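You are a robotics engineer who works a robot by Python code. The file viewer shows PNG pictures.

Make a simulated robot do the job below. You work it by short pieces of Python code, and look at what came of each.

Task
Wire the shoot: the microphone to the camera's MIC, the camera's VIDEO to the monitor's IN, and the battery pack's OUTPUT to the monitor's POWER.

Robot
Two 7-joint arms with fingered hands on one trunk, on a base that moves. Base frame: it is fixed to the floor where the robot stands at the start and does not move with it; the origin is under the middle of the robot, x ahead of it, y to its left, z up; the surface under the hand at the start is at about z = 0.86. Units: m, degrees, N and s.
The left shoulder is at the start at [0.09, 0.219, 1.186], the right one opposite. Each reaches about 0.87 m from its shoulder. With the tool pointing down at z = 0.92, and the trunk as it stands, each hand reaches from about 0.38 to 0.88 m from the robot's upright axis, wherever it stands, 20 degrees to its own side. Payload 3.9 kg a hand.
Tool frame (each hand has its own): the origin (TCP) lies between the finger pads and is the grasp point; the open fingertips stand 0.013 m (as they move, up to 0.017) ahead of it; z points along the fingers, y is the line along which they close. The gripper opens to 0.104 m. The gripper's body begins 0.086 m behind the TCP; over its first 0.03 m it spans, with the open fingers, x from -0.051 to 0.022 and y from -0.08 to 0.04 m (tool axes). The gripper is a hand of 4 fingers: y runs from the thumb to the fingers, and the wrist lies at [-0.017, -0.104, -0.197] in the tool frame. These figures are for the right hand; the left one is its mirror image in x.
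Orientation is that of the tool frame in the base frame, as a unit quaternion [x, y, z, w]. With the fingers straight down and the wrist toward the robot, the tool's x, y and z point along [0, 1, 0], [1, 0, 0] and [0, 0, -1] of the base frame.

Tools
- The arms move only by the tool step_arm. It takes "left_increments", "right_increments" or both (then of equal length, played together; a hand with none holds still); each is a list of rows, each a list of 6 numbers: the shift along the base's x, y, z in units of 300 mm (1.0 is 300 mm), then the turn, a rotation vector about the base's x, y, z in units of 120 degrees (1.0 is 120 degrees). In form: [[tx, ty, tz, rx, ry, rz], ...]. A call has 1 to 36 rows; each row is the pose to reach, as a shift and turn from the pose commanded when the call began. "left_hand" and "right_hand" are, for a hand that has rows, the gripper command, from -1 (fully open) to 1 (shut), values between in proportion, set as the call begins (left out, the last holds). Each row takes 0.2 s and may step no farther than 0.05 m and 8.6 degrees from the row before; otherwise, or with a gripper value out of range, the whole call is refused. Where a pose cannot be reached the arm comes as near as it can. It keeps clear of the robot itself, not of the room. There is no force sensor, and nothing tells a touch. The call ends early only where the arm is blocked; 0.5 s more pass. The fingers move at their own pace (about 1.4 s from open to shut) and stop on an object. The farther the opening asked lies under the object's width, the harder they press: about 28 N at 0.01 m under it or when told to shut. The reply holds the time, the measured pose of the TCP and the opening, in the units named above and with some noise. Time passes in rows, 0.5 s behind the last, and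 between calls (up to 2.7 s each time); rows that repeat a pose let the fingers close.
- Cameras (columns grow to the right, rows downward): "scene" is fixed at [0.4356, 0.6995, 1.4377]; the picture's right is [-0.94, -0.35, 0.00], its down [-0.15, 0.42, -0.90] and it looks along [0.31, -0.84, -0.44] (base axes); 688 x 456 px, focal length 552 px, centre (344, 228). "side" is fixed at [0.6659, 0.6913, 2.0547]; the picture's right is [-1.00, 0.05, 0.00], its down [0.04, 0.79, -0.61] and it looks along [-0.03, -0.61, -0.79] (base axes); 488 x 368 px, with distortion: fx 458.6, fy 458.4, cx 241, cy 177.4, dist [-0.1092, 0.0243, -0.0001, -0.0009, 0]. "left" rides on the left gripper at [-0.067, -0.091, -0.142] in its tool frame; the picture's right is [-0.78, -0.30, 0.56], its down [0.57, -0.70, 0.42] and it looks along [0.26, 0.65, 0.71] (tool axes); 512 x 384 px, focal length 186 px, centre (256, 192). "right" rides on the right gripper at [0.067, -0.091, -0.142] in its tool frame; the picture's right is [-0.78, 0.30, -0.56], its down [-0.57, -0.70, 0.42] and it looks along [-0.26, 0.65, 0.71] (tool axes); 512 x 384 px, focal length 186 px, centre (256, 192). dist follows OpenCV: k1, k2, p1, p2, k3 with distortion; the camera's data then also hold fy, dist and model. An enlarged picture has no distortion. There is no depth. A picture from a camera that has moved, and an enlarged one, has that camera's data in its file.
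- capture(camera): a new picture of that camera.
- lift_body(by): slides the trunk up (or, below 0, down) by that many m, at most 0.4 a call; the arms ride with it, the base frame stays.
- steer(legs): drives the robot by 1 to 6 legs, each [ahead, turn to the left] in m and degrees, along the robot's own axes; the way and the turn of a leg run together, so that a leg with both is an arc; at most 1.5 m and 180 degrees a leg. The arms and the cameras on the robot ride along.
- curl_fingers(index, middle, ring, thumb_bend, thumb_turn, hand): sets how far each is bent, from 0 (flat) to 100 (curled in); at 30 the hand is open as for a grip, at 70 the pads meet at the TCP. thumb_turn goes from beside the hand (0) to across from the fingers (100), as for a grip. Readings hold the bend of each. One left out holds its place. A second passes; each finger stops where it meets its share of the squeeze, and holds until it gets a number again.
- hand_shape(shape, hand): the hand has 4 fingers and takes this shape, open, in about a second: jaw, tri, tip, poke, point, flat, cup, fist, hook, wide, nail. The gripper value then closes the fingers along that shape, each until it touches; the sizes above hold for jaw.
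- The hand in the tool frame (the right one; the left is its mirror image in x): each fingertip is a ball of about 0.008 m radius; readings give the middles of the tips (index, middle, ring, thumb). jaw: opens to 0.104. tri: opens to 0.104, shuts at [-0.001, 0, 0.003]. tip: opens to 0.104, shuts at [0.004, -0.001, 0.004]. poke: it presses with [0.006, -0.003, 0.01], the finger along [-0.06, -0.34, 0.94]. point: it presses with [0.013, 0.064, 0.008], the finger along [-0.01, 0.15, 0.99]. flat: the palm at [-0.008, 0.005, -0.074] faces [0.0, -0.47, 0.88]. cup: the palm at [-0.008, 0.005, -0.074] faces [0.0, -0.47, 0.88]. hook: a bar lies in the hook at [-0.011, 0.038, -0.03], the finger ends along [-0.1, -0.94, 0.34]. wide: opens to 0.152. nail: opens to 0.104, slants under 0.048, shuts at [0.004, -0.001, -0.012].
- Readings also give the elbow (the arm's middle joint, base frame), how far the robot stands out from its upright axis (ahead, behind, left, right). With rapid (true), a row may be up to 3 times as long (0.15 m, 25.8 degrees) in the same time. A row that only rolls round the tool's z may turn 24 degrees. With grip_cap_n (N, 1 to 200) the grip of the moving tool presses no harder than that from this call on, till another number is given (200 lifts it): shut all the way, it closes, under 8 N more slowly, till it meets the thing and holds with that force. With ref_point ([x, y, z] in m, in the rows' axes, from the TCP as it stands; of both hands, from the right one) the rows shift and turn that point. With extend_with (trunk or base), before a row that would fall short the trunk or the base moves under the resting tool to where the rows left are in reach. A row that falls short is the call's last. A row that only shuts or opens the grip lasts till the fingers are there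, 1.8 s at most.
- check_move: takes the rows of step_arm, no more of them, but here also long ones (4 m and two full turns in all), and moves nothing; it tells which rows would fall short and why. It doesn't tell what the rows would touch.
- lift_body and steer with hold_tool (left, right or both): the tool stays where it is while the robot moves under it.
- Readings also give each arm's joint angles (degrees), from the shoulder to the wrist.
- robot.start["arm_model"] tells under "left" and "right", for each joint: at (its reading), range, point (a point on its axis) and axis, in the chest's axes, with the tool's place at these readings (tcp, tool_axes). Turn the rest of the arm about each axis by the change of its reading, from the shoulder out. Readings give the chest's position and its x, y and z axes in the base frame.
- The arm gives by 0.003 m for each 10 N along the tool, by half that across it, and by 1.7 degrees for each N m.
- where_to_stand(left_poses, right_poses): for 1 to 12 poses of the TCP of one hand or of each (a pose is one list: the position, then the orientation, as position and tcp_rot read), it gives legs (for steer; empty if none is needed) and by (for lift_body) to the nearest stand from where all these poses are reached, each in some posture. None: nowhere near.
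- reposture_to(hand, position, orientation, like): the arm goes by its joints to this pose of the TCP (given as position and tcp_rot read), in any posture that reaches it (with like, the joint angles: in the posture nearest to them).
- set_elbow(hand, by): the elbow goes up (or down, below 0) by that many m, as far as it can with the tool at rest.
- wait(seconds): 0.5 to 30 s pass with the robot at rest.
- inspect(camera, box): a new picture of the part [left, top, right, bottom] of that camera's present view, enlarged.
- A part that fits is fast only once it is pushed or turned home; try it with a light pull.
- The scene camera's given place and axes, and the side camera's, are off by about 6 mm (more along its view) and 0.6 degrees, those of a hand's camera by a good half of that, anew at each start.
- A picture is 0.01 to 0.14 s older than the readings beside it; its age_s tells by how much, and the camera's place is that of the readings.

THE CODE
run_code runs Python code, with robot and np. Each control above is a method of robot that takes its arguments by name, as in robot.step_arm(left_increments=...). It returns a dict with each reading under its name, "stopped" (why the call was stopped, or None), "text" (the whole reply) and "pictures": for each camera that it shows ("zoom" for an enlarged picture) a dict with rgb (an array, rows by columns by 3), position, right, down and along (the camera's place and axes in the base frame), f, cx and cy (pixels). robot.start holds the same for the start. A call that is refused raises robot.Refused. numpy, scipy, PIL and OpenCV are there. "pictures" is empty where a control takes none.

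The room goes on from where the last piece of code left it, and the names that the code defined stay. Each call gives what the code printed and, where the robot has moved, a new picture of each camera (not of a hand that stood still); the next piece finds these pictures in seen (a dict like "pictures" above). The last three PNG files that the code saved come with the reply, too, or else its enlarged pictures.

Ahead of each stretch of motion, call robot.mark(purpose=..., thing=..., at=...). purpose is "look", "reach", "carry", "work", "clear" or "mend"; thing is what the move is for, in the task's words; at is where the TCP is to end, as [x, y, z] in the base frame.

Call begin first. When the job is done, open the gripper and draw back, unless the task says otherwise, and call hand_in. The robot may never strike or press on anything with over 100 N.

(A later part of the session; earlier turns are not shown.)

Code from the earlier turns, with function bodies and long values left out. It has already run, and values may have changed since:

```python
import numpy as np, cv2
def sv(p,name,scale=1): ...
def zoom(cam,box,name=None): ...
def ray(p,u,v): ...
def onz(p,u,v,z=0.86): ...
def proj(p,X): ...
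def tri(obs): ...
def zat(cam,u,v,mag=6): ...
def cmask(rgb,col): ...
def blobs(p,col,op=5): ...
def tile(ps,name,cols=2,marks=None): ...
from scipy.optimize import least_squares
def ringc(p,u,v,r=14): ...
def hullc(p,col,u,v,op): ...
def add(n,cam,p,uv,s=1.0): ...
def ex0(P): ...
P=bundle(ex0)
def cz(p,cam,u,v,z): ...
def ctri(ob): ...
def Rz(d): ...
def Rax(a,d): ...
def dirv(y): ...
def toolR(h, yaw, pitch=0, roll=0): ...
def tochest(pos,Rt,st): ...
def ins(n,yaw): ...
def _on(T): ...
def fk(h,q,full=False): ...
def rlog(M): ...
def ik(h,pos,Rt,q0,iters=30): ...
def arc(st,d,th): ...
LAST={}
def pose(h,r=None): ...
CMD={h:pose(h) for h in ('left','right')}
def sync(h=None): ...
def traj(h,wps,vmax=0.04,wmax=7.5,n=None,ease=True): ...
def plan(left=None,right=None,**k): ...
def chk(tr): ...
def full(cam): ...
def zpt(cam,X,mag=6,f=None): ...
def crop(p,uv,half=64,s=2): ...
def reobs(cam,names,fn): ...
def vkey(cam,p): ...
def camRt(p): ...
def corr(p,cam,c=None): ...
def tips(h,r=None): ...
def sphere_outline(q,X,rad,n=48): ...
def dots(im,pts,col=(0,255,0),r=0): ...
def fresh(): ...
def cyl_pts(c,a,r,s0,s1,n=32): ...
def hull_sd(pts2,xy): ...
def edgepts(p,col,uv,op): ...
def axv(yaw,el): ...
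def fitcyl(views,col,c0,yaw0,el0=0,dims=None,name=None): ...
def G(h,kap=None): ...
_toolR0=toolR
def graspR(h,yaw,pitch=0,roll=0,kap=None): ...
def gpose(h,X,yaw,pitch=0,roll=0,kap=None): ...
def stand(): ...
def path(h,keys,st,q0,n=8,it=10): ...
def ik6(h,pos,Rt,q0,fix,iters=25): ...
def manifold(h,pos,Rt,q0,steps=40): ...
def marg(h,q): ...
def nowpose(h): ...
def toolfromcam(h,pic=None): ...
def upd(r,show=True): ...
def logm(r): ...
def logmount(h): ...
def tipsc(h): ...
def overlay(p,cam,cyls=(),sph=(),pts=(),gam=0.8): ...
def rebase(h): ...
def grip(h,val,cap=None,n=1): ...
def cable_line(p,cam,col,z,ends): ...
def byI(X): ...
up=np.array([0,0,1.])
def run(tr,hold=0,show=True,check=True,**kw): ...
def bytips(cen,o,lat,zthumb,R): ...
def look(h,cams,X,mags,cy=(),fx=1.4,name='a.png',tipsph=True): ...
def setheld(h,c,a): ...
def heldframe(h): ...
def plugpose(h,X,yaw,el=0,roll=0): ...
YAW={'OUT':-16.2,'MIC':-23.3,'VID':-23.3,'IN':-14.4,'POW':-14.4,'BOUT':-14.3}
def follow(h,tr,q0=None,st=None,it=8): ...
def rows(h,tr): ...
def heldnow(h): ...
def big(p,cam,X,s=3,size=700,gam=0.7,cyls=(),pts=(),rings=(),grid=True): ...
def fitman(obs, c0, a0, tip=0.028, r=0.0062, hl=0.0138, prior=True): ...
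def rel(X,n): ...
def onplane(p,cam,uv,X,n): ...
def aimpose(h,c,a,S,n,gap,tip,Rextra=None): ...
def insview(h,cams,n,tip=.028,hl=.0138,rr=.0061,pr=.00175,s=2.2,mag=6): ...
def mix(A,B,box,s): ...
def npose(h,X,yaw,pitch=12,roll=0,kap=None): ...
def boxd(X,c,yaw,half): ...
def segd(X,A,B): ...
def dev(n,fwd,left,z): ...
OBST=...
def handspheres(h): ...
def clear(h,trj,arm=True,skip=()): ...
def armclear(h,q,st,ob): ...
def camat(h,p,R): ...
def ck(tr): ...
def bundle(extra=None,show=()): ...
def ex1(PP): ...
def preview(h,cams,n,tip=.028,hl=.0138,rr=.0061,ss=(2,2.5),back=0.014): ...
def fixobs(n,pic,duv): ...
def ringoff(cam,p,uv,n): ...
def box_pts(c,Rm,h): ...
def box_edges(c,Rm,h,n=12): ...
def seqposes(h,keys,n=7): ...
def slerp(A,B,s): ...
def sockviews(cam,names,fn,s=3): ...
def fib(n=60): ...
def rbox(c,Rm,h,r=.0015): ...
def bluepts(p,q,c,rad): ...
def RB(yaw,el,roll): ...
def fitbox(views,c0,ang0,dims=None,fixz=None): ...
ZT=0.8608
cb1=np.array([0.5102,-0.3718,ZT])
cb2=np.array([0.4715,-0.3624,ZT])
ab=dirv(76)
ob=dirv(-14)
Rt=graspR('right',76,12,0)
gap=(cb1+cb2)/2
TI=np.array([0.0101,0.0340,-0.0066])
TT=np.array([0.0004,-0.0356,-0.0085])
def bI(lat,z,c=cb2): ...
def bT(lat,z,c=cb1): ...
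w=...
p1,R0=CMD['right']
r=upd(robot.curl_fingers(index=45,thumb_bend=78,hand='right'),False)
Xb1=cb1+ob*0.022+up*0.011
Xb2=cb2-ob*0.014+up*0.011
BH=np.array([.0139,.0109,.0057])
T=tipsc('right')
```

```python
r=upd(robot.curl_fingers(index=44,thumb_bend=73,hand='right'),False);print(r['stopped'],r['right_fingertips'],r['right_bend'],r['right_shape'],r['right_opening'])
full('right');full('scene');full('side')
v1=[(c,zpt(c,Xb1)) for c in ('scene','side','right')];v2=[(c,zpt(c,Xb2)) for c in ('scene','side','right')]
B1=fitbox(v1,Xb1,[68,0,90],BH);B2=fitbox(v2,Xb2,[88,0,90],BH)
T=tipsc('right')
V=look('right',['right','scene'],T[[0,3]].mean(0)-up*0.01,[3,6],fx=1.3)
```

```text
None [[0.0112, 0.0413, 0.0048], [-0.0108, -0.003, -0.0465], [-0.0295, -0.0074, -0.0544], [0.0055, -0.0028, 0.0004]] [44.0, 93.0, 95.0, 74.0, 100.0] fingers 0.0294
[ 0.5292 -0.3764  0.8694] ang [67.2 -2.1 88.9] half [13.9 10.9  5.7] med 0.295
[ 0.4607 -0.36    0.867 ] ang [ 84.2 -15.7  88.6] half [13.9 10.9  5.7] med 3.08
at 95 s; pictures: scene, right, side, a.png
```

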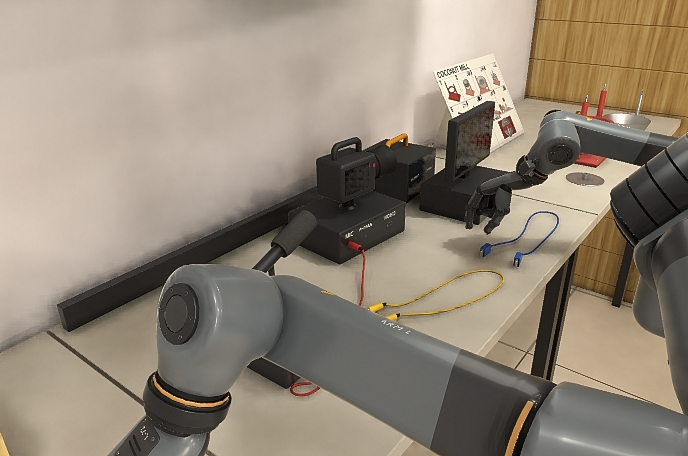

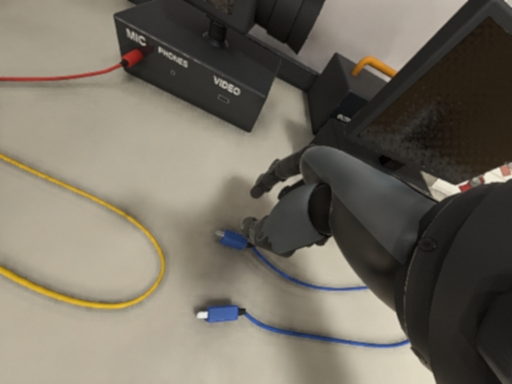

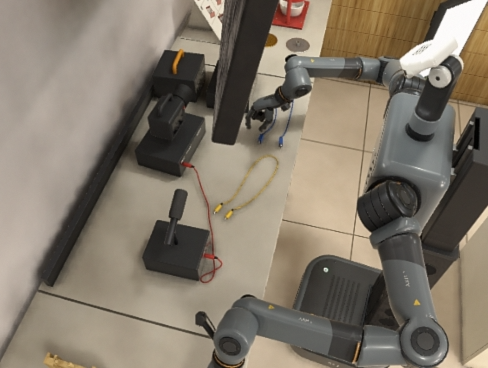

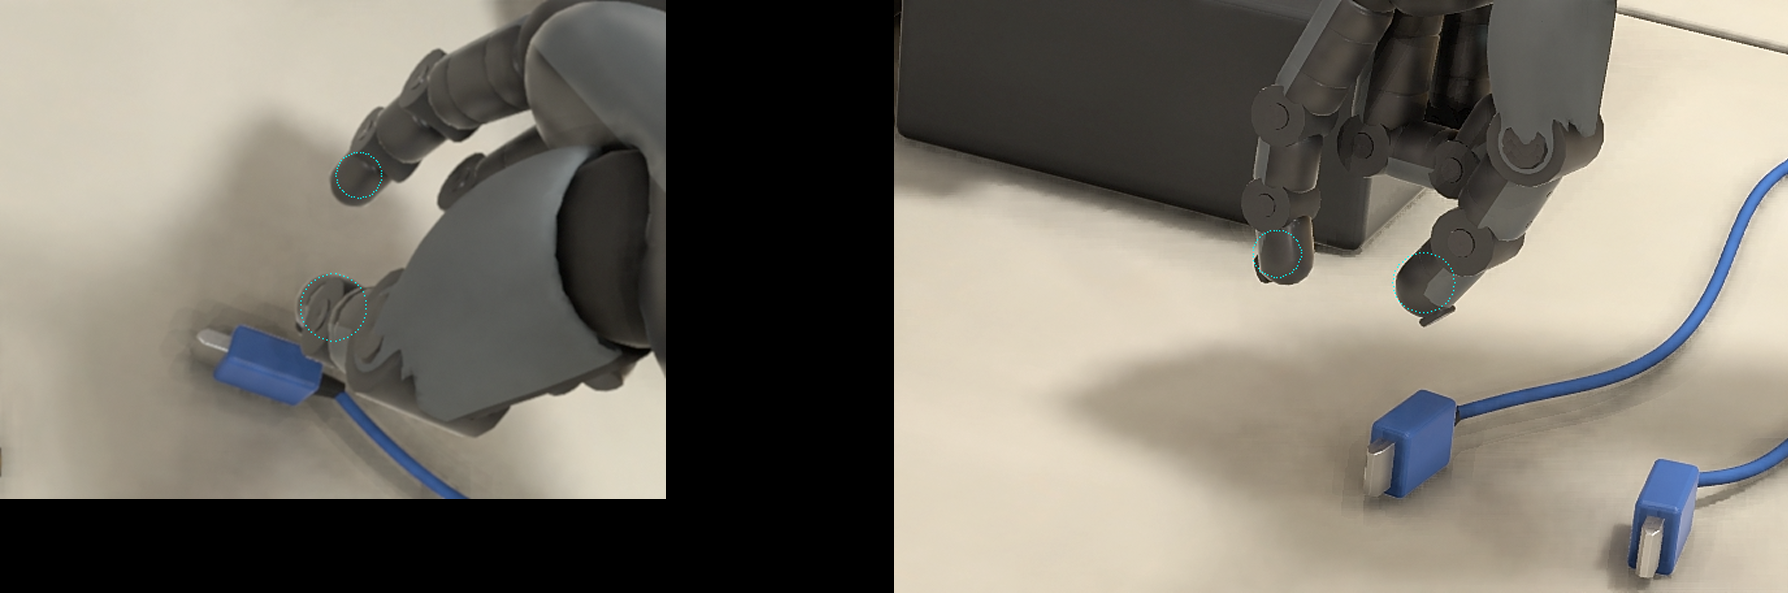

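```python
TTf=np.array([0.0066,0.003,-0.004]);TIf=np.array([0.0102,0.0275,0.0047])
def pinchframe(TT,TI):
    u=(TI-TT)/np.linalg.norm(TI-TT);f=np.array([1.,0,0])-u*u[0];f/=np.linalg.norm(f)
    return TT+u*0.0137,np.stack([f,u,np.cross(f,u)],1)
PCf,Gf=pinchframe(TTf,TIf)
def fpose(X,yaw,pitch=28,roll=0):
    R=_toolR0('right',yaw,pitch,roll)@Gf.T;return np.array(X,float)-R@PCf,R
_hs0=handspheres
def handspheres(h):
    C,r=_hs0(h);C=C.copy();r=r.copy()
    C[0]=[0.070*(1 if h=='right' else -1),-0.099,-0.151];r[0]=0.02;r[20]=0.052
    if h=='right' and FLAT:
        C[2]=[.013,.041,-.033];C[3]=[.011,.036,-.01];C[4]=TIf;C[5]=TTf;C[6]=[.004,-.016,-.013];C[7]=[.002,-.026,-.042];r[2]=.0095;r[6]=.011
    return C,r
FLAT=True
c1,R1,_=B1;a1=dirv(67.2);g=np.array([c1[0],c1[1],0.8735])-a1*0.002
wa=[fpose(g+up*0.03+dirv(-22.8)*0.001,67.2)+(0.02,),fpose(g+up*0.008+dirv(-22.8)*0.001,67.2)+(0.012,),fpose(g+dirv(-22.8)*0.001,67.2)+(0.006,)]
tr=plan(right=wa,wmax=6);print(len(tr['right']),ck(tr));f=clear('right',tr['right']);print(np.round(f[-1][0]))
nV=dirv(YAW['VID'])
wb=[fpose(g+up*0.035,62,28,-5),fpose([0.585,-0.345,0.925],35,28,-40),fpose([0.645,-0.335,0.92],0,28,-78),fpose(P['VID']-nV*0.06+up*0.003,-23.2,28,-90),fpose(P['VID']-nV*0.016,-23.2,28,-90)]
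sv_=CMD['right'];CMD['right']=wa[-1][:2];t2=traj('right',wb);CMD['right']=sv_
f=clear('right',tr['right']+t2);print([np.round(x[0]).astype(int).tolist() for x in f[len(tr['right'])::6]],np.round(f[-1][0]))
clear('right',t2[-6:],arm=False)
print(ck({'right':(tr['right'][-1:]+t2)}))
```

```text
9 ['every row is in reach']
{'table': (0.004, 9, 6)} min joint margin 13
[ -17.   49.   -4.  125. -150.   39. -128.]
{'cambox': (0.005, 29, 6), 'table': (-0.194, 29, 20)} min joint margin 0
[[-20, 44, 0, 129, -154, 42, -128], [-35, -23, -8, 113, -164, -14, -172], [5, -23, 13, 60, -164, -81, -172], [52, -14, 77, 2, -164, -115, -172]] [  53.  -14.   86.    2. -164. -115. -172.]
{'cambox': (0.005, 6, 6), 'table': (-0.194, 6, 20)} min joint margin 
["right hand would fall short: row 5.. (row 5: the arm would meet the robot's body; short by 0.009 m and 5.0 degrees; the last pose is in reach with the trunk moved by -0.2 m; with extend_with the robot"]
at 95 s; pictures: scene, side
```

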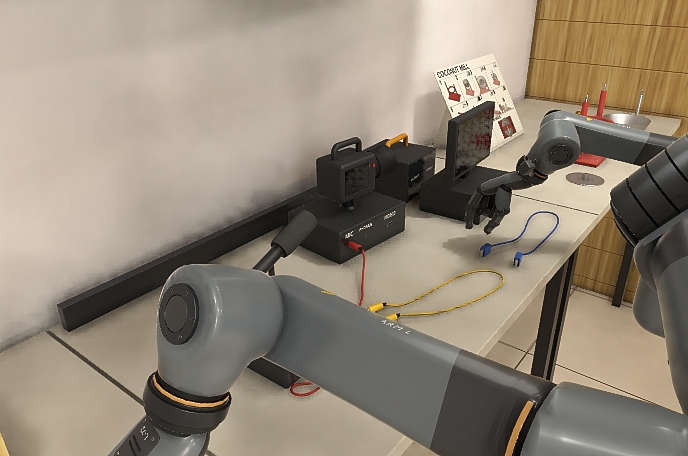

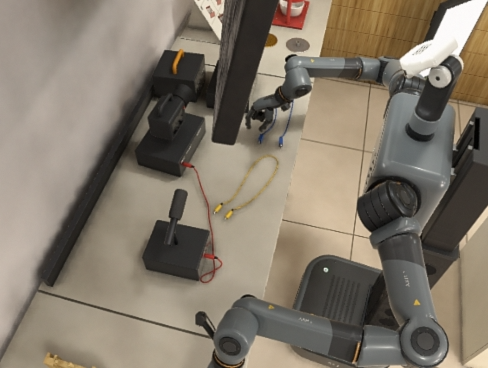

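```python
import inspect as _i
C,rad=handspheres('right')
for n in ['VID','IN']:
    for pit in (20,28,36,44):
      for gap in (0.0,):
        X=P[n]-dirv(YAW[n])*(0.016+gap)
        p,R=fpose(X,YAW[n],pit,90)
        Xs=p+C@R.T;best={}
        for k,o in list(OBST.items())+[('table',lambda X:X[:,2]-ZT)]:
            d=o(Xs)-rad;j=int(np.argmin(d))
            if d[j]<0.04:best[k]=(round(float(d[j]),3),j)
        print(n,pit,'wrist',np.round(p+R@[-0.017,-0.104,-0.197],3),'cam',np.round(Xs[0],3),best)
```

```text
VID 20 wrist [ 0.624 -0.472  1.08 ] cam [ 0.714 -0.499  1.048] {'cambox': (0.005, 6), 'screen': (-0.001, 20), 'table': (0.014, 3)}
VID 28 wrist [ 0.611 -0.457  1.08 ] cam [ 0.695 -0.496  1.048] {'cambox': (0.005, 6), 'screen': (0.017, 20), 'table': (0.014, 3)}
VID 36 wrist [ 0.599 -0.44   1.08 ] cam [ 0.677 -0.491  1.048] {'cambox': (0.006, 6), 'screen': (0.026, 0), 'table': (0.014, 3)}
VID 44 wrist [ 0.59  -0.422  1.08 ] cam [ 0.661 -0.483  1.048] {'cambox': (0.006, 6), 'screen': (0.027, 0), 'table': (0.014, 3)}
IN 20 wrist [ 0.453 -0.66   1.08 ] cam [ 0.546 -0.673  1.048] {'monbox': (0.005, 6), 'screen': (0.023, 0), 'table': (0.014, 3)}
IN 28 wrist [ 0.437 -0.647  1.08 ] cam [ 0.527 -0.673  1.048] {'monbox': (0.006, 6), 'table': (0.014, 3)}
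IN 36 wrist [ 0.423 -0.633  1.08 ] cam [ 0.509 -0.67   1.048] {'monbox': (0.006, 6), 'table': (0.014, 3)}
IN 44 wrist [ 0.412 -0.616  1.08 ] cam [ 0.491 -0.665  1.048] {'monbox': (0.006, 6), 'table': (0.014, 3)}
at 95 s; pictures: none, as the robot has not moved
```

```python
b1c=np.array([0.5292,-0.3764,0.8735]);b1y=67.2
PIT=32
Xg=b1c-dirv(b1y)*0.002
pg,Rg=fpose(Xg,b1y,PIT)
wa=[(pg+[0,0,0.030],Rg),(pg+[0,0,0.008],Rg,0.012),(pg,Rg,0.006)]
tra=plan(right=wa,wmax=6);fa=clear('right',tra['right']);print(len(tra['right']),fa[-1][0].round(),ck(tra))
sv=CMD['right'];CMD['right']=(pg,Rg)
nV=dirv(YAW['VID'])
wb=[(pg+[0,0,0.035],Rg,0.012),fpose([0.59,-0.345,0.925],35,PIT,30),fpose([0.65,-0.338,0.92],0,PIT,65),fpose(P['VID']-nV*0.06+[0,0,0.003],YAW['VID'],PIT,90),fpose(P['VID']-nV*0.016,YAW['VID'],PIT,90)+(0.015,)]
trb=traj('right',wb,wmax=7);CMD['right']=sv
fb=follow('right',trb,q0=fa[-1][0]);
for x in fb[::2]: print(x[0].round(),np.round(x[1],4),round(x[2]))
f=clear('right',tra['right']+trb)
print(len(trb),ck({'right':(tra['right']+trb)[-36:]}))
```

```text
{'table': (0.004, 10, 6)} min joint margin 17
10 [ -18.   50.   -4.  123. -146.   35. -128.] ['every row is in reach']
[ -18.   49.   -3.  124. -145.   36. -129.] 0.0 19
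[ -18.   50.    0.  127. -143.   40. -128.] 0.0 17
[ -12.   48.   -0.  130. -148.   56. -118.] 0.0 14
[   3.   51.  -10.  128. -149.   74.  -98.] 0.0 15
[  23.   54.  -24.  121. -143.   86.  -80.] 0.0 21
[  35.   56.  -33.  112. -133.   88.  -67.] 0.0 27
[  42.   56.  -39.  104. -123.   86.  -58.] 0.0 29
[  47.   55.  -43.   96. -113.   84.  -51.] 0.0 31
[  50.   54.  -46.   89. -105.   81.  -45.] 0.0 34
[ 47.  54. -45.  86. -98.  74. -40.] 0.0 41
[ 43.  54. -44.  83. -92.  66. -37.] 0.0 49
[ 43.  52. -44.  78. -88.  63. -37.] 0.0 52
[ 47.  48. -46.  70. -86.  63. -40.] 0.0 52
{'cambox': (0.006, 36, 6), 'screen': (0.026, 34, 0), 'table': (0.004, 10, 6)} min joint margin 14
26 ['every row is in reach']
at 95 s; pictures: scene, side
```

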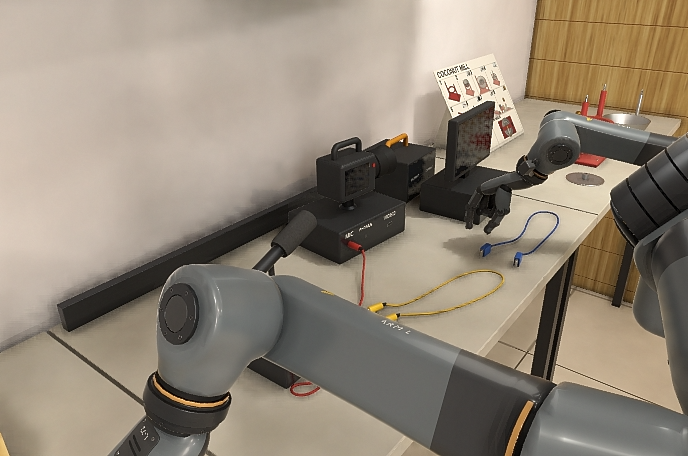

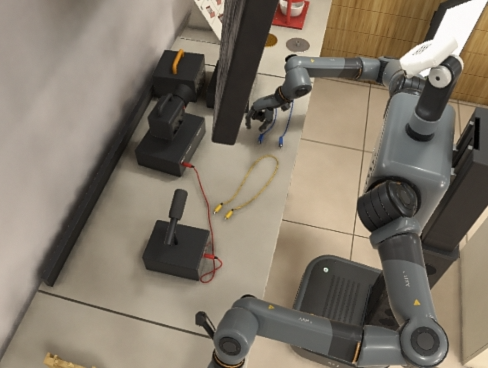

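```python
T=np.array(LAST['right_fingertips'])
print('tips at final',np.round(pg+T@Rg.T,4), 'TTf',pg+Rg@TTf,'TIf',pg+Rg@TIf)
robot.mark(purpose='reach',thing='blue video cable plug',at=[float(x) for x in pg])
tr=plan(right=[(pg+[0,0,0.030],Rg),(pg+[0,0,0.008],Rg,0.012)],wmax=6)
r=run(tr,grip_cap_n=12)
v=look('right',['scene','right'],b1c,[6,3])
```

```text
tips at final [[ 0.5508 -0.391   0.8769]
 [ 0.4829 -0.3943  0.8981]
 [ 0.4673 -0.4074  0.8938]
 [ 0.5131 -0.3688  0.8681]] TTf [ 0.5158 -0.3729  0.8735] TIf [ 0.54   -0.3831  0.8735]
NOTE ["right joints allow a turn about the tool's z of: [330.0, -140.0]"]
t 97.2 right [ 0.5106 -0.3738  0.8744] err mm [-1.9  0.8  0.3] deg [-0.2  0.1 -0.5] open 0.03 q [-17.4, 54.4, -4.5, 125.3, -148.1, 35.6, -121.0] chest z 1.1994
at 97 s; pictures: scene, right, side, a.png
```

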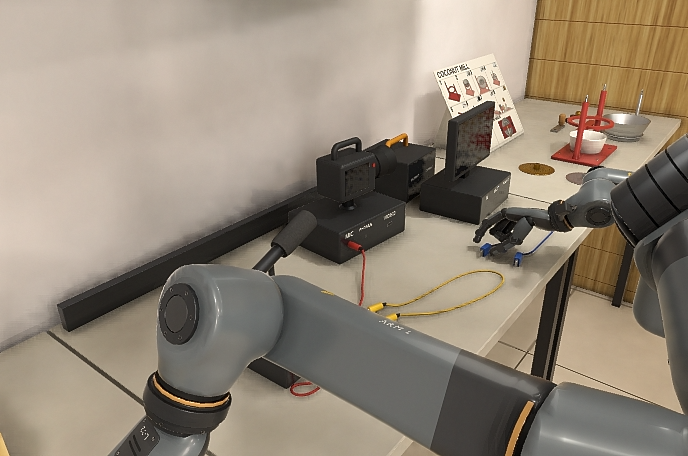

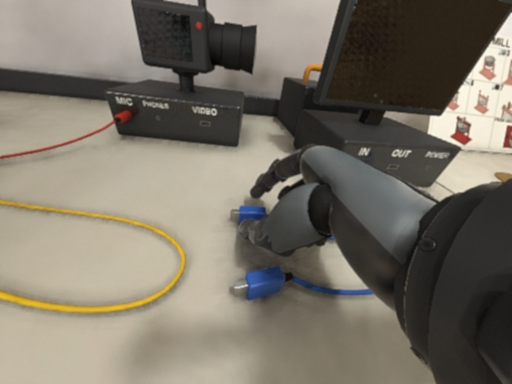

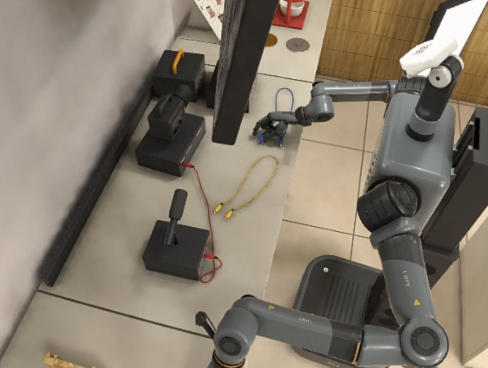

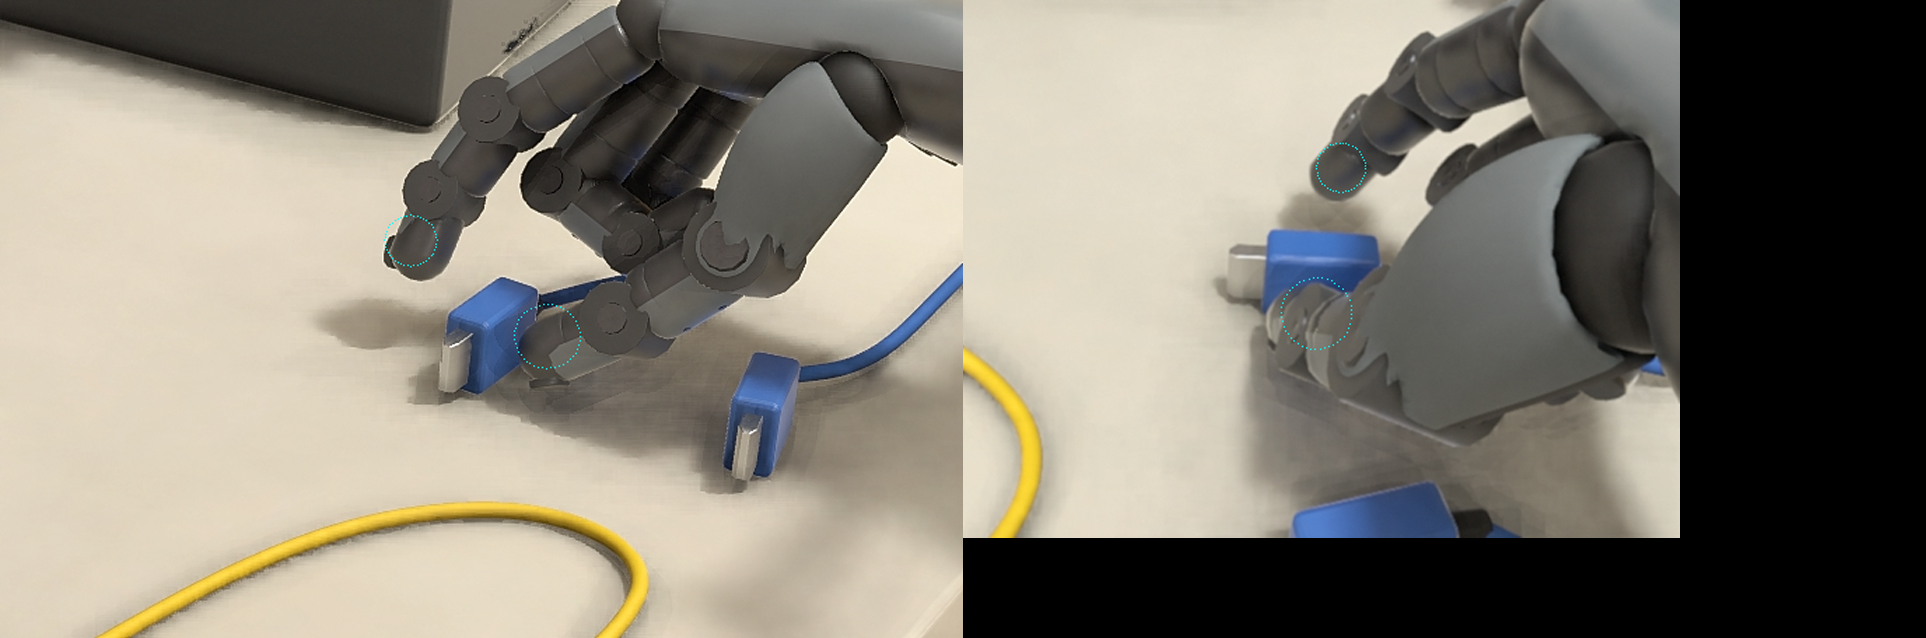

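```python
print(BH)
cb,Rb,hb=fitbox([v[0]],np.array([0.5292,-0.3764,0.8717]),[67.2,0,90],BH)
T=tipsc('right');print((T-cb)@Rb*1000)
ims=[]
for cam,p in v:
    q=corr(p,cam);im=np.asarray(p['rgb']).astype(np.uint8).copy()
    dots(im,proj(q,box_edges(np.array([0.5292,-0.3764,0.8717]),RB(67.2,0,90),BH)))
    ims.append(cv2.resize(im,None,fx=1.4,fy=1.4))
tile(ims,'a.png')
print((T-np.array([0.5292,-0.3764,0.8717]))@RB(67.2,0,0)*1000)
```

```text
[0.0139 0.0109 0.0057]
[ 0.5269 -0.3654  0.8764] ang [76.2  9.  84.6] half [13.9 10.9  5.7] med 0.315
[[-15.7869  10.3453  30.6931]
 [-31.1956  40.238  -32.1334]
 [-47.9859  39.7429 -44.3523]
 [ -5.4006   2.7168 -12.3322]]
[[ -3.5963 -25.6063  15.2229]
 [-32.5854  35.9686  36.3499]
 [-50.6104  45.3721  32.0919]
 [  1.7243  17.8843   5.348 ]]
at 97 s; pictures: a.png
```

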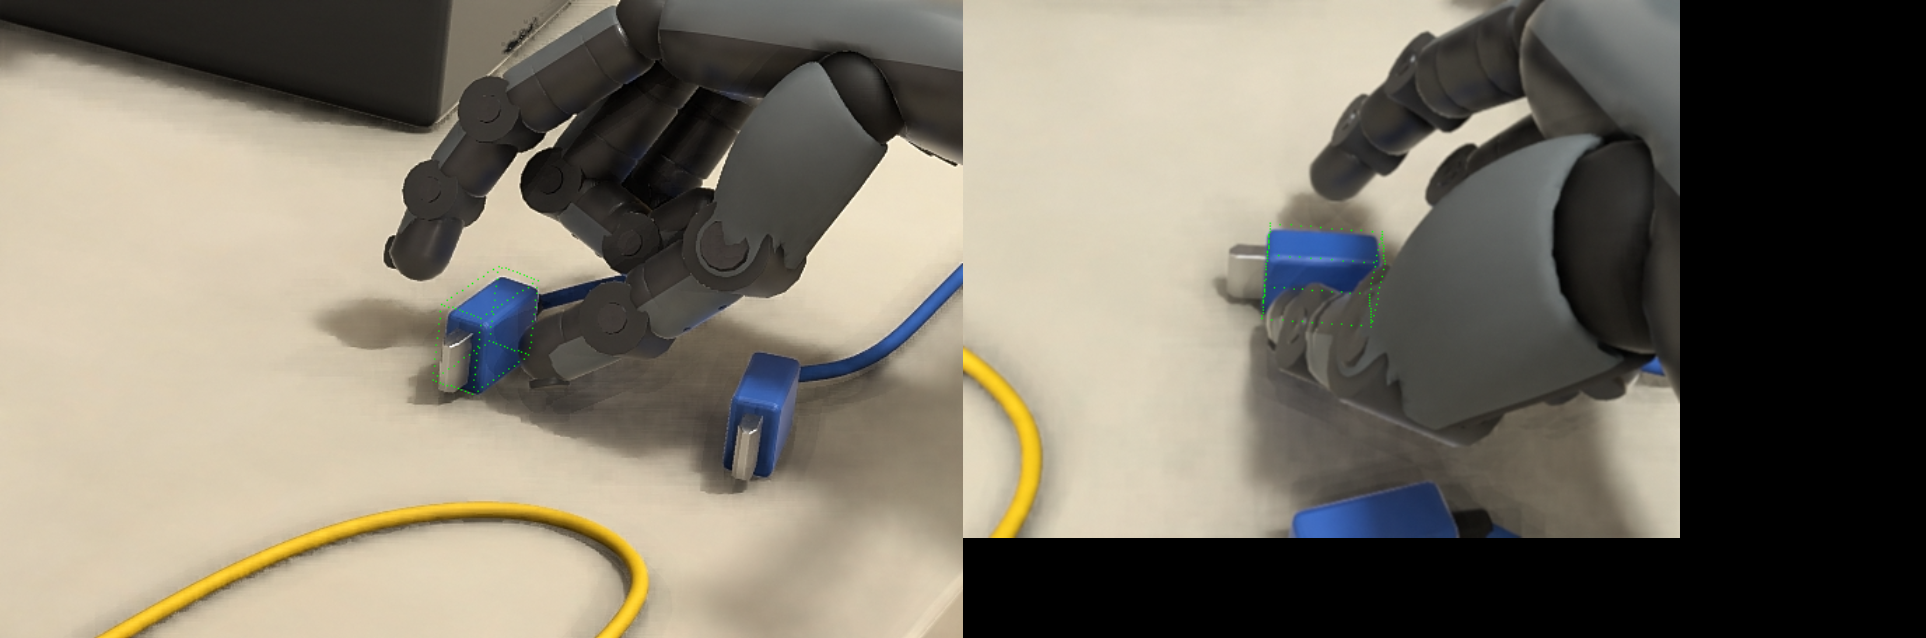

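```python
p,R=CMD['right']
pn=p+[0,0,-0.007]-dirv(b1y)*0.001
robot.mark(purpose='reach',thing='blue video cable plug',at=[float(x) for x in pn])
r=run({'right':[(p+(pn-p)*0.6,R),(pn,R)]})
r=robot.curl_fingers(index=70,thumb_bend=75,hand='right');upd(r,False)
print(r['right_fingertips'],r['right_bend'],r['right_opening'])
print([l for l in r['text'].split('\n') if not l.startswith(('left_','right_','chest'))])
T=tipsc('right');print((T-np.array([0.5292,-0.3764,0.8717]))@RB(67.2,0,0)*1000)
v=look('right',['scene','right'],b1c,[6,3])
```

```text
NOTE ["right joints allow a turn about the tool's z of: [330.0, -140.0]"]
t 98.1 right [ 0.511  -0.3756  0.8682] err mm [-1.1 -0.   1.1] deg [-0.  -0.1 -0.4] open 0.029 q [-17.5, 54.4, -5.1, 124.4, -148.3, 34.5, -121.1] chest z 1.1995
[[0.0091, 0.0293, 0.0066], [-0.0108, -0.003, -0.0465], [-0.0295, -0.0074, -0.0544], [0.0049, 0.001, -0.0011]] [52.0, 93.0, 95.0, 76.0, 100.0] 0.0137
['time_s: 99.4', 'trunk travel left (down, up): [-0.653, 0.287]', 'robot x, y, heading: [0.1511, 0.0006, -23.5]', 'stands out: [0.523, 0.24, 0.701, 0.534]']
[[ -3.5732 -14.5006   3.5547]
 [-35.0315  36.3184  29.7601]
 [-53.0703  45.7076  25.5289]
 [ -2.3392  15.0267   1.4488]]
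at 100 s; pictures: scene, right, side, a.png
```

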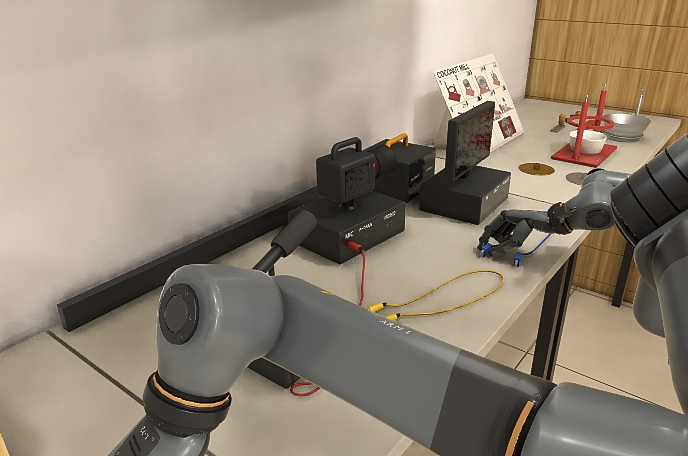

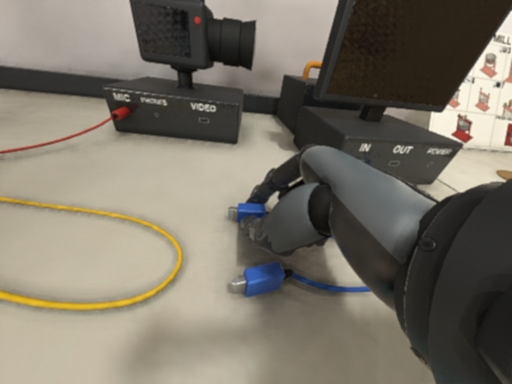

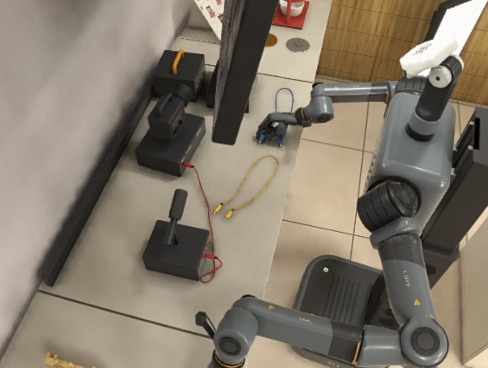

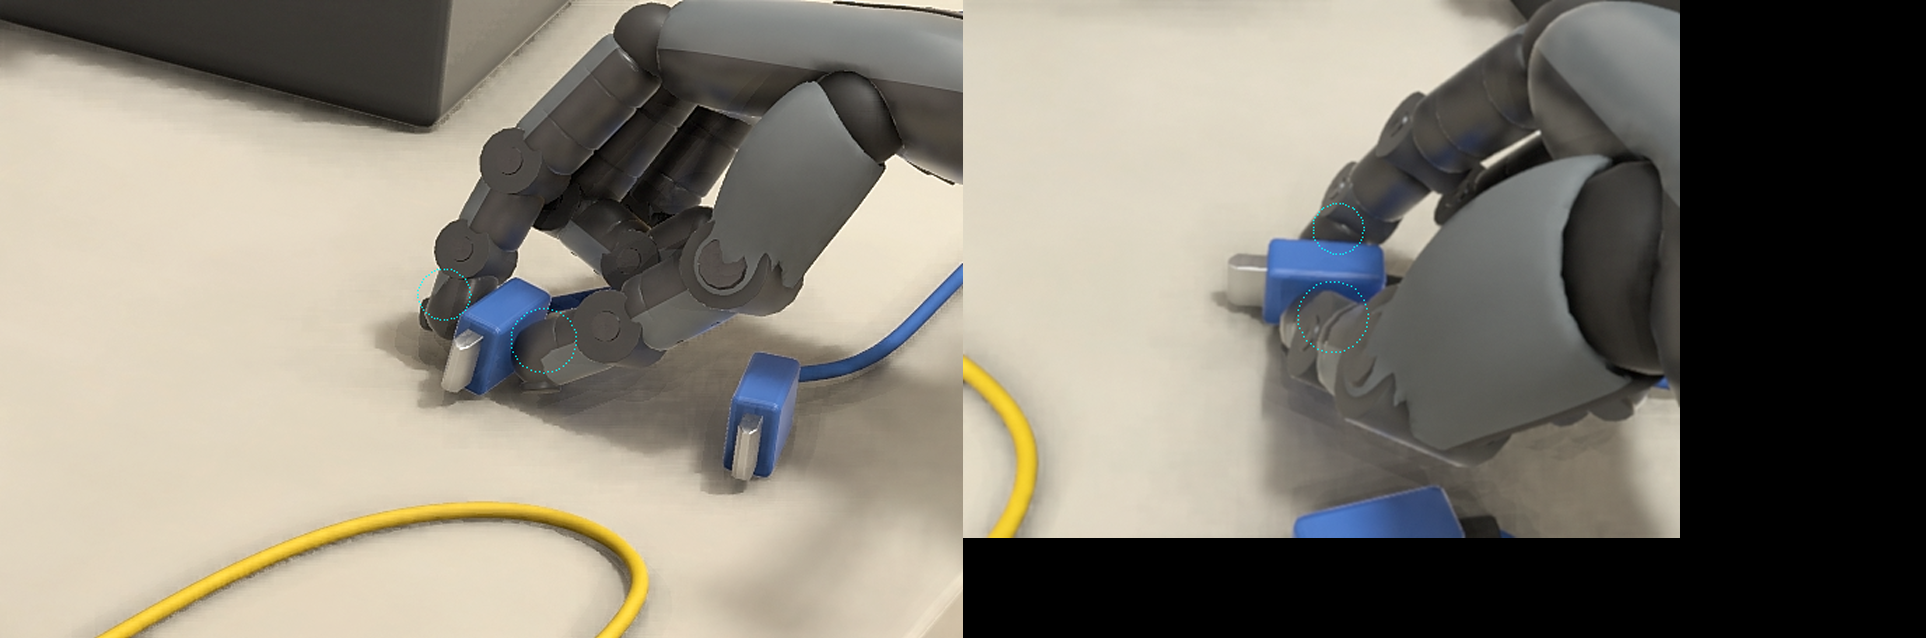

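```python
r=robot.capture(camera='side');print([k for k in r]);print(r['text'][:1500])
cb,Rb,hb=fitbox(v,np.array([0.5282,-0.3764,0.8722]),[67.2,0,80],BH)
T=tipsc('right');print((T-cb)@Rb*1000)
ims=[]
for cam,mag,s in (('scene',6,3),('right',6,1.5)):
    p=zpt(cam,cb,mag);im,f=big(p,cam,cb,s,800,gam=0.6);ims.append(im)
tile(ims,'a.png')
```

```text
['stopped', 'text', 'taken', 'pictures']
taken
[ 0.5284 -0.3762  0.8722] ang [68.7 -1.1 61.2] half [13.9 10.9  5.7] med 0.63
[[ -3.9122  -4.7149  14.8241]
 [-34.5274  42.6004 -18.0831]
 [-52.2371  43.3442 -28.9124]
 [ -1.8787   7.6583 -12.0197]]
at 100 s; pictures: a.png
```

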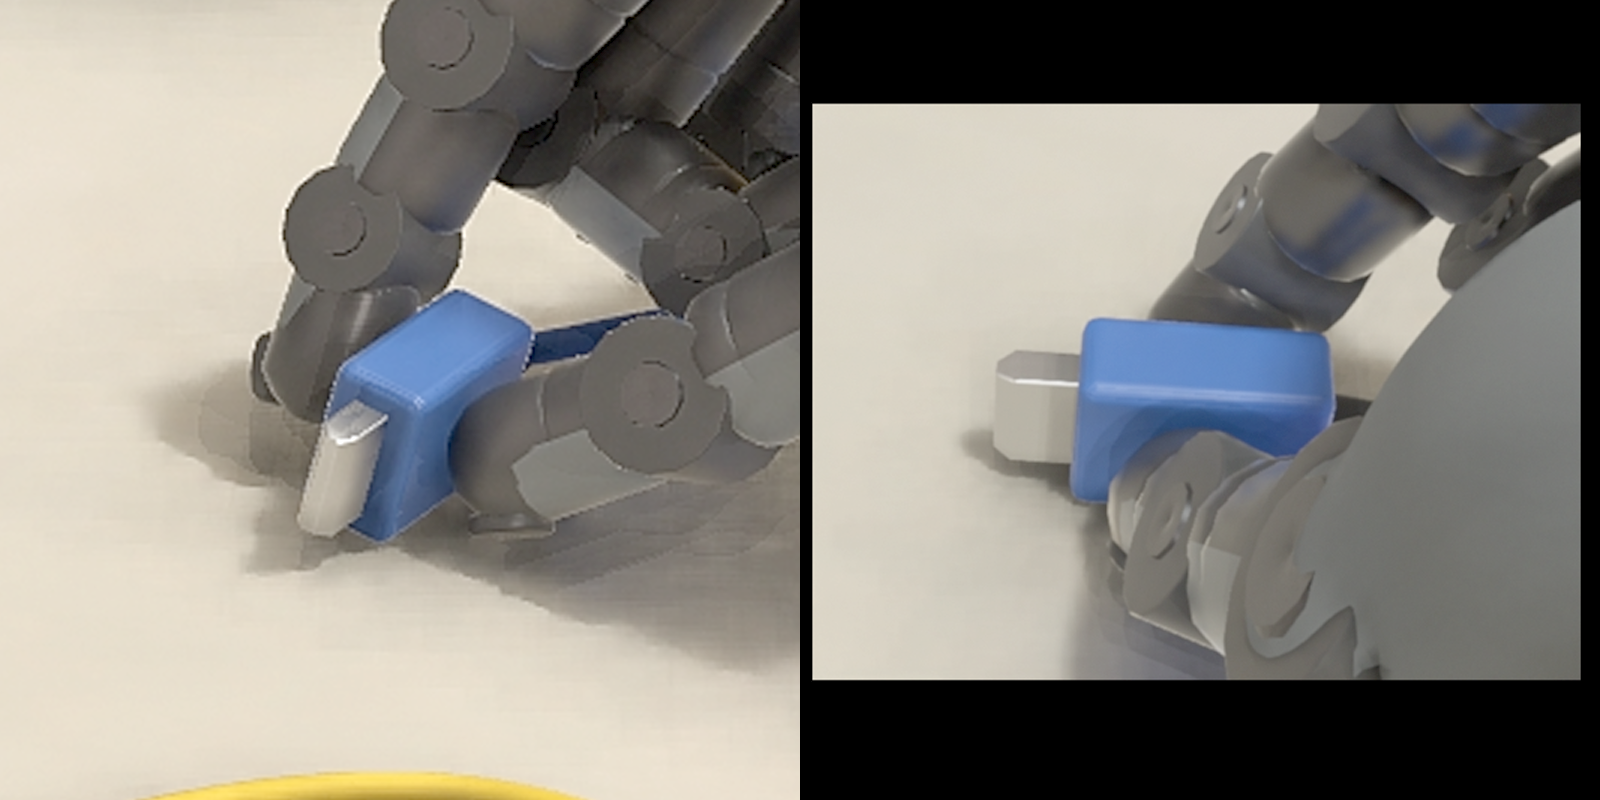

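```python
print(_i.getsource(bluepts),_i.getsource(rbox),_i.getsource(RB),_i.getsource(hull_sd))
ob=[]
for cam,mag,s in (('scene',6,3),('right',6,1.5)):
    p=zpt(cam,cb,mag);im,f=big(p,cam,cb,s,800,gam=0.6);ob.append((cam,p,f))
def fitflat(obs,c0,ang0,TG=(0.0139,0.023,0.007,0.00225),prior=0.05):
    # obs: (cam,pic,f,{'edge':[..] body outline,'tongue':[..] tongue outline})
    Q=[(corr(p,cam),{k:np.array([f(*x) for x in v]) for k,v in d.items()}) for cam,p,f,d in obs]
    tg=np.array([[s,y*TG[2],z*TG[3]] for s in (TG[0],TG[1]) for y in (-1,1) for z in (-1,1)])
    def res(x):
        c=c0+x[:3]*1e-3;Rm=RB(*x[3:6]);out=[]
        for q,d in Q:
            k=q['f']/((c-q['position'])@q['along'])/1000
            if 'edge' in d: out+=list(hull_sd(proj(q,rbox(c,Rm,BH)),d['edge'])/k)
            if 'tongue' in d: out+=list(hull_sd(proj(q,c+tg@Rm.T),d['tongue'])/k*0.7)
        return np.r_[out,x[:3]*prior]
    s=least_squares(res,np.r_[.01,.01,.01,np.array(ang0)+.01]);print(c0+s.x[:3]*1e-3,s.x[3:].round(1),'res',s.fun.round(2))
    return c0+s.x[:3]*1e-3,RB(*s.x[3:6])
o=[ob[0]+({'edge':[(350,358),(400,324),(445,294),(480,299),(520,318),(531,345),(400,532),(440,503),(365,535),(331,400)],'tongue':[(320,460),(305,505),(318,534)]},),
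   ob[1]+({'edge':[(1100-800,318),(1200-800,323),(1300-800,329),(1332-800,380),(1081-800,360),(1072-800,470),(1090-800,499)],'tongue':[(996-800,400),(994-800,440),(1040-800,352),(1040-800,461)]},)]
cb2,Rb2=fitflat(o,cb,[68,0,76])
T=tipsc('right');print((T-cb2)@Rb2*1000)
```

```text
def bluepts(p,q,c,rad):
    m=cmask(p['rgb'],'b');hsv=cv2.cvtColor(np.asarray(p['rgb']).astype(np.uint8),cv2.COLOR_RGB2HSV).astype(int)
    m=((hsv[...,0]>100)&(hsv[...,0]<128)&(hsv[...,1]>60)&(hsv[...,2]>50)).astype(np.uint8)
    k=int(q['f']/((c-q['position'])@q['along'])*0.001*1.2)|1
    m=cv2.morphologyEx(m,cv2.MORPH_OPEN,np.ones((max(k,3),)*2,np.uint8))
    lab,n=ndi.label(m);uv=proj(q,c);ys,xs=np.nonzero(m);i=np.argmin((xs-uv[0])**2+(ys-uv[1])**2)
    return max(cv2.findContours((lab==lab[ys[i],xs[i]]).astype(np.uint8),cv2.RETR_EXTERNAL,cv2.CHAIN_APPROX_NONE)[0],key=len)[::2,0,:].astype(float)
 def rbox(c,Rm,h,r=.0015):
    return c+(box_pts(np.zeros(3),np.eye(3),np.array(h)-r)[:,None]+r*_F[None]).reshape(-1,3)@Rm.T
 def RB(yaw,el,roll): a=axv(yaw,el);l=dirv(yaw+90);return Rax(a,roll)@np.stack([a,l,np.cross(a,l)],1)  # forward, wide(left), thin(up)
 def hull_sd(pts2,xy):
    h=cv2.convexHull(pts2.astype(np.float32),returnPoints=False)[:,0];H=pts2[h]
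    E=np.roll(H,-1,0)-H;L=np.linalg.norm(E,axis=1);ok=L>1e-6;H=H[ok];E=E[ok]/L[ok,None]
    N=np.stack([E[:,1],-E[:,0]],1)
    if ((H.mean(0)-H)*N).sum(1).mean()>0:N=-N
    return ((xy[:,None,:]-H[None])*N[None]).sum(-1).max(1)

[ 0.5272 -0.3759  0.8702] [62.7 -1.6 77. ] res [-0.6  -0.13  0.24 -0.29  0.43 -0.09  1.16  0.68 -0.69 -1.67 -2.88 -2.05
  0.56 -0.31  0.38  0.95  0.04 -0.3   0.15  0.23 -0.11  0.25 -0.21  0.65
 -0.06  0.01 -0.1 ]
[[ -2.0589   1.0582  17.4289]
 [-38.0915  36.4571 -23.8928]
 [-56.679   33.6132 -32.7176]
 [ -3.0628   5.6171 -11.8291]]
at 100 s; pictures: 514_zoom.png, 515_zoom.png
```

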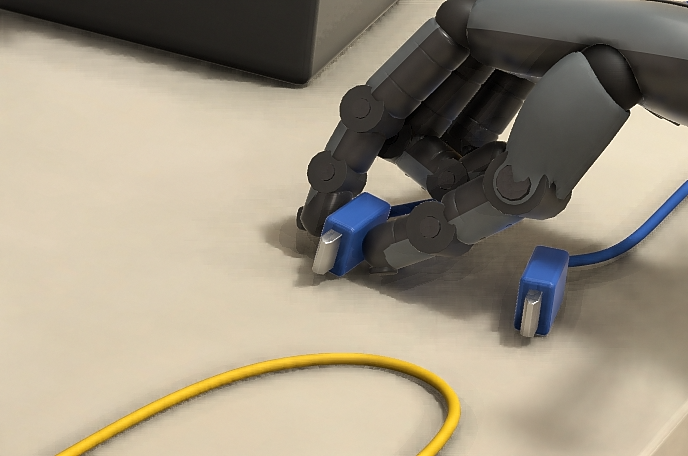

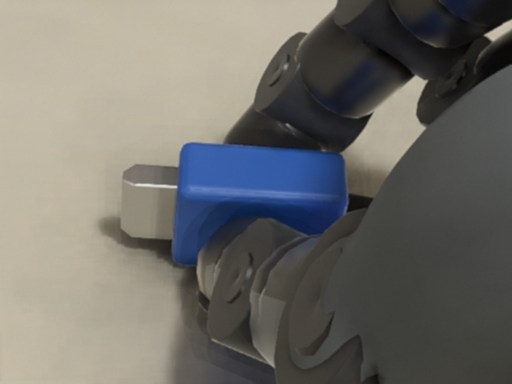

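```python
o=[ob[0]+({'edge':[(350,358),(400,324),(445,294),(480,299),(520,318),(531,345),(400,532),(440,503),(372,538),(331,395)],'tongue':[]},),
   ob[1]+({'edge':[(1100-800,318),(1200-800,323),(1300-800,329),(1332-800,380),(1081-800,360),(1072-800,470),(1090-800,499)],'tongue':[(996-800,400),(994-800,440),(1040-800,352),(1040-800,461)]},)]
o[0][3].pop('tongue')
cb2,Rb2=fitflat(o,cb,[68,0,76])
ims=[]
for (cam,p,f),s in zip(ob,(3,1.5)):
    tgp=box_edges(cb2+Rb2[:,0]*0.01845,Rb2,np.array([0.00455,0.007,0.00225]))
    im,_=big(p,cam,cb,s,800,gam=0.6,pts=[]);q=corr(p,cam);uv=proj(q,cb)
    dots(im,(proj(q,np.r_[box_edges(cb2,Rb2,BH),tgp])-uv)*s+400,r=1);ims.append(im)
tile(ims,'a.png')
C,rad=handspheres('right')
for n in ['VID','IN']:
    for rl in (95,105,110):
        X=P[n]-dirv(YAW[n])*(0.016)
        p,R=fpose(X,YAW[n],PIT,rl)
        Xs=p+C@R.T;best={}
        for k,o_ in list(OBST.items())+[('table',lambda X:X[:,2]-ZT)]:
            d=o_(Xs)-rad;j=int(np.argmin(d))
            if d[j]<0.04:best[k]=(round(float(d[j]),3),j)
        print(n,rl,'wrist',np.round(p+R@[-0.017,-0.104,-0.197],3),'cam',np.round(Xs[0],3),best)
```

```text
[ 0.5266 -0.3755  0.8708] [67.4  0.4 78.5] res [-0.23 -0.13 -0.11 -0.39 -0.    0.13  0.6   0.44 -0.69 -0.25 -0.08  0.33
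  0.63 -0.29  0.01 -0.13 -0.43 -0.2  -0.14  0.11  0.1  -0.09  0.03 -0.07]
VID 95 wrist [ 0.598 -0.463  1.068] cam [ 0.681 -0.505  1.036] {'cambox': (0.006, 6), 'screen': (0.015, 20), 'table': (0.012, 3)}
VID 105 wrist [ 0.588 -0.488  1.042] cam [ 0.673 -0.525  1.009] {'cambox': (0.006, 6), 'screen': (-0.004, 1), 'table': (0.007, 2)}
VID 110 wrist [ 0.583 -0.499  1.027] cam [ 0.669 -0.533  0.994] {'cambox': (0.006, 6), 'screen': (-0.014, 1), 'table': (0.004, 2)}
IN 95 wrist [ 0.426 -0.655  1.069] cam [ 0.515 -0.684  1.036] {'monbox': (0.006, 6), 'table': (0.012, 3)}
IN 105 wrist [ 0.419 -0.681  1.042] cam [ 0.509 -0.705  1.009] {'monbox': (0.006, 6), 'table': (0.007, 2)}
IN 110 wrist [ 0.417 -0.693  1.027] cam [ 0.507 -0.713  0.994] {'monbox': (0.006, 6), 'table': (0.005, 2)}
at 100 s; pictures: a.png
```

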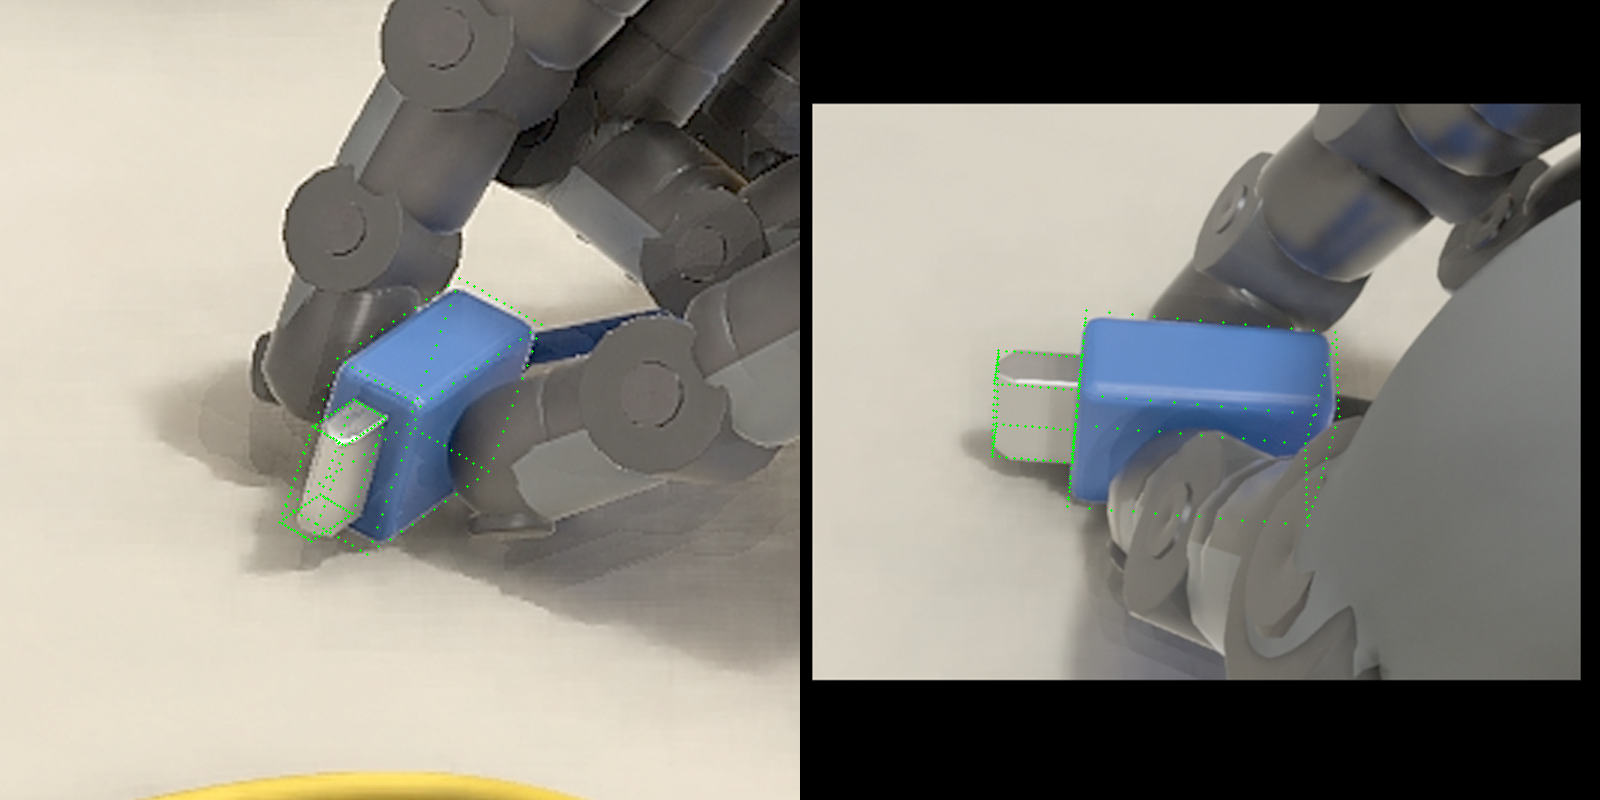

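```python
def clr(p,R,th=0.04,h='right'):
    C,rad=handspheres(h);Xs=p+C@R.T;best={}
    for k,o_ in list(OBST.items())+[('table',lambda X:X[:,2]-ZT)]:
        d=o_(Xs)-rad;j=np.argsort(d)[:3]
        if d[j[0]]<th:best[k]=[(round(float(d[i]),3),int(i)) for i in j]
    return best
for pit in (32,36,40,44,48):
    p,R=fpose(P['VID']-nV*0.016,YAW['VID'],pit,103);print(pit,'VID',clr(p,R)['screen'])
    p,R=fpose(Xg+[0,0,.001],b1y,pit,0);print('   table',clr(p,R)['table'])
o_=OBST['screen'];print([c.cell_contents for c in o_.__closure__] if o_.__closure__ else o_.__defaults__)
full('scene');p,R=toolfromcam('right');C,rad=handspheres('right');Xs=p+C@R.T
pz=zpt('scene',Xs[18],3)
tile([cv2.resize(overlay(pz,'scene',sph=list(zip(Xs,rad)),gam=0.6),None,fx=2,fy=2,interpolation=cv2.INTER_CUBIC)],'a.png')
```

```text
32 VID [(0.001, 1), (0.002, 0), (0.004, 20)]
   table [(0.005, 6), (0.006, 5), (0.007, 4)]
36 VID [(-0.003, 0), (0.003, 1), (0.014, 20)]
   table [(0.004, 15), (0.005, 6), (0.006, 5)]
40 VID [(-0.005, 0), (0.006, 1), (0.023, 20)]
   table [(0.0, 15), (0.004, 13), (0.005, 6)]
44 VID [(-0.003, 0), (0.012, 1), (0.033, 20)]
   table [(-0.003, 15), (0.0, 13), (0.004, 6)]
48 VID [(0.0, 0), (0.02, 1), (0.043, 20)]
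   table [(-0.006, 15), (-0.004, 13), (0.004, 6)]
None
at 100 s; pictures: none, as the robot has not moved
```

```python
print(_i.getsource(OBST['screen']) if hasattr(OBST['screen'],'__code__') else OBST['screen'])
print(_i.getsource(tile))
full('side');ps=zpt('side',Xs[18],5)
pz=zpt('scene',Xs[0],6)
ps=zpt('side',Xs[0],6)
tile([cv2.resize(overlay(pz,'scene',sph=list(zip(Xs[:2],rad[:2])),gam=0.6),None,fx=1.4,fy=1.4,interpolation=cv2.INTER_CUBIC),cv2.resize(overlay(ps,'side',sph=list(zip(Xs[:2],rad[:2])),gam=0.6),None,fx=1.8,fy=1.8,interpolation=cv2.INTER_CUBIC)],'a.png')
```

```text
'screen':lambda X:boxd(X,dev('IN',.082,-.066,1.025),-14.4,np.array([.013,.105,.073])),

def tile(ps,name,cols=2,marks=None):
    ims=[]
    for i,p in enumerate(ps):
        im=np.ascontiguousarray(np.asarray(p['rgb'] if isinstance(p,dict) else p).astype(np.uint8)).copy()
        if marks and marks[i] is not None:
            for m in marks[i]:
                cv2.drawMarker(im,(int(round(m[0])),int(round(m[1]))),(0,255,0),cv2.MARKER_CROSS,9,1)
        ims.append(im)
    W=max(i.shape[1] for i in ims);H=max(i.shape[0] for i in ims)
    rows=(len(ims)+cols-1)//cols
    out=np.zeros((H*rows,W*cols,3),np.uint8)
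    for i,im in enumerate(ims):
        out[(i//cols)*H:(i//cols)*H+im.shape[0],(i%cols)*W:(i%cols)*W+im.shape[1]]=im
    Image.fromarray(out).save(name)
at 100 s; pictures: a.png
```

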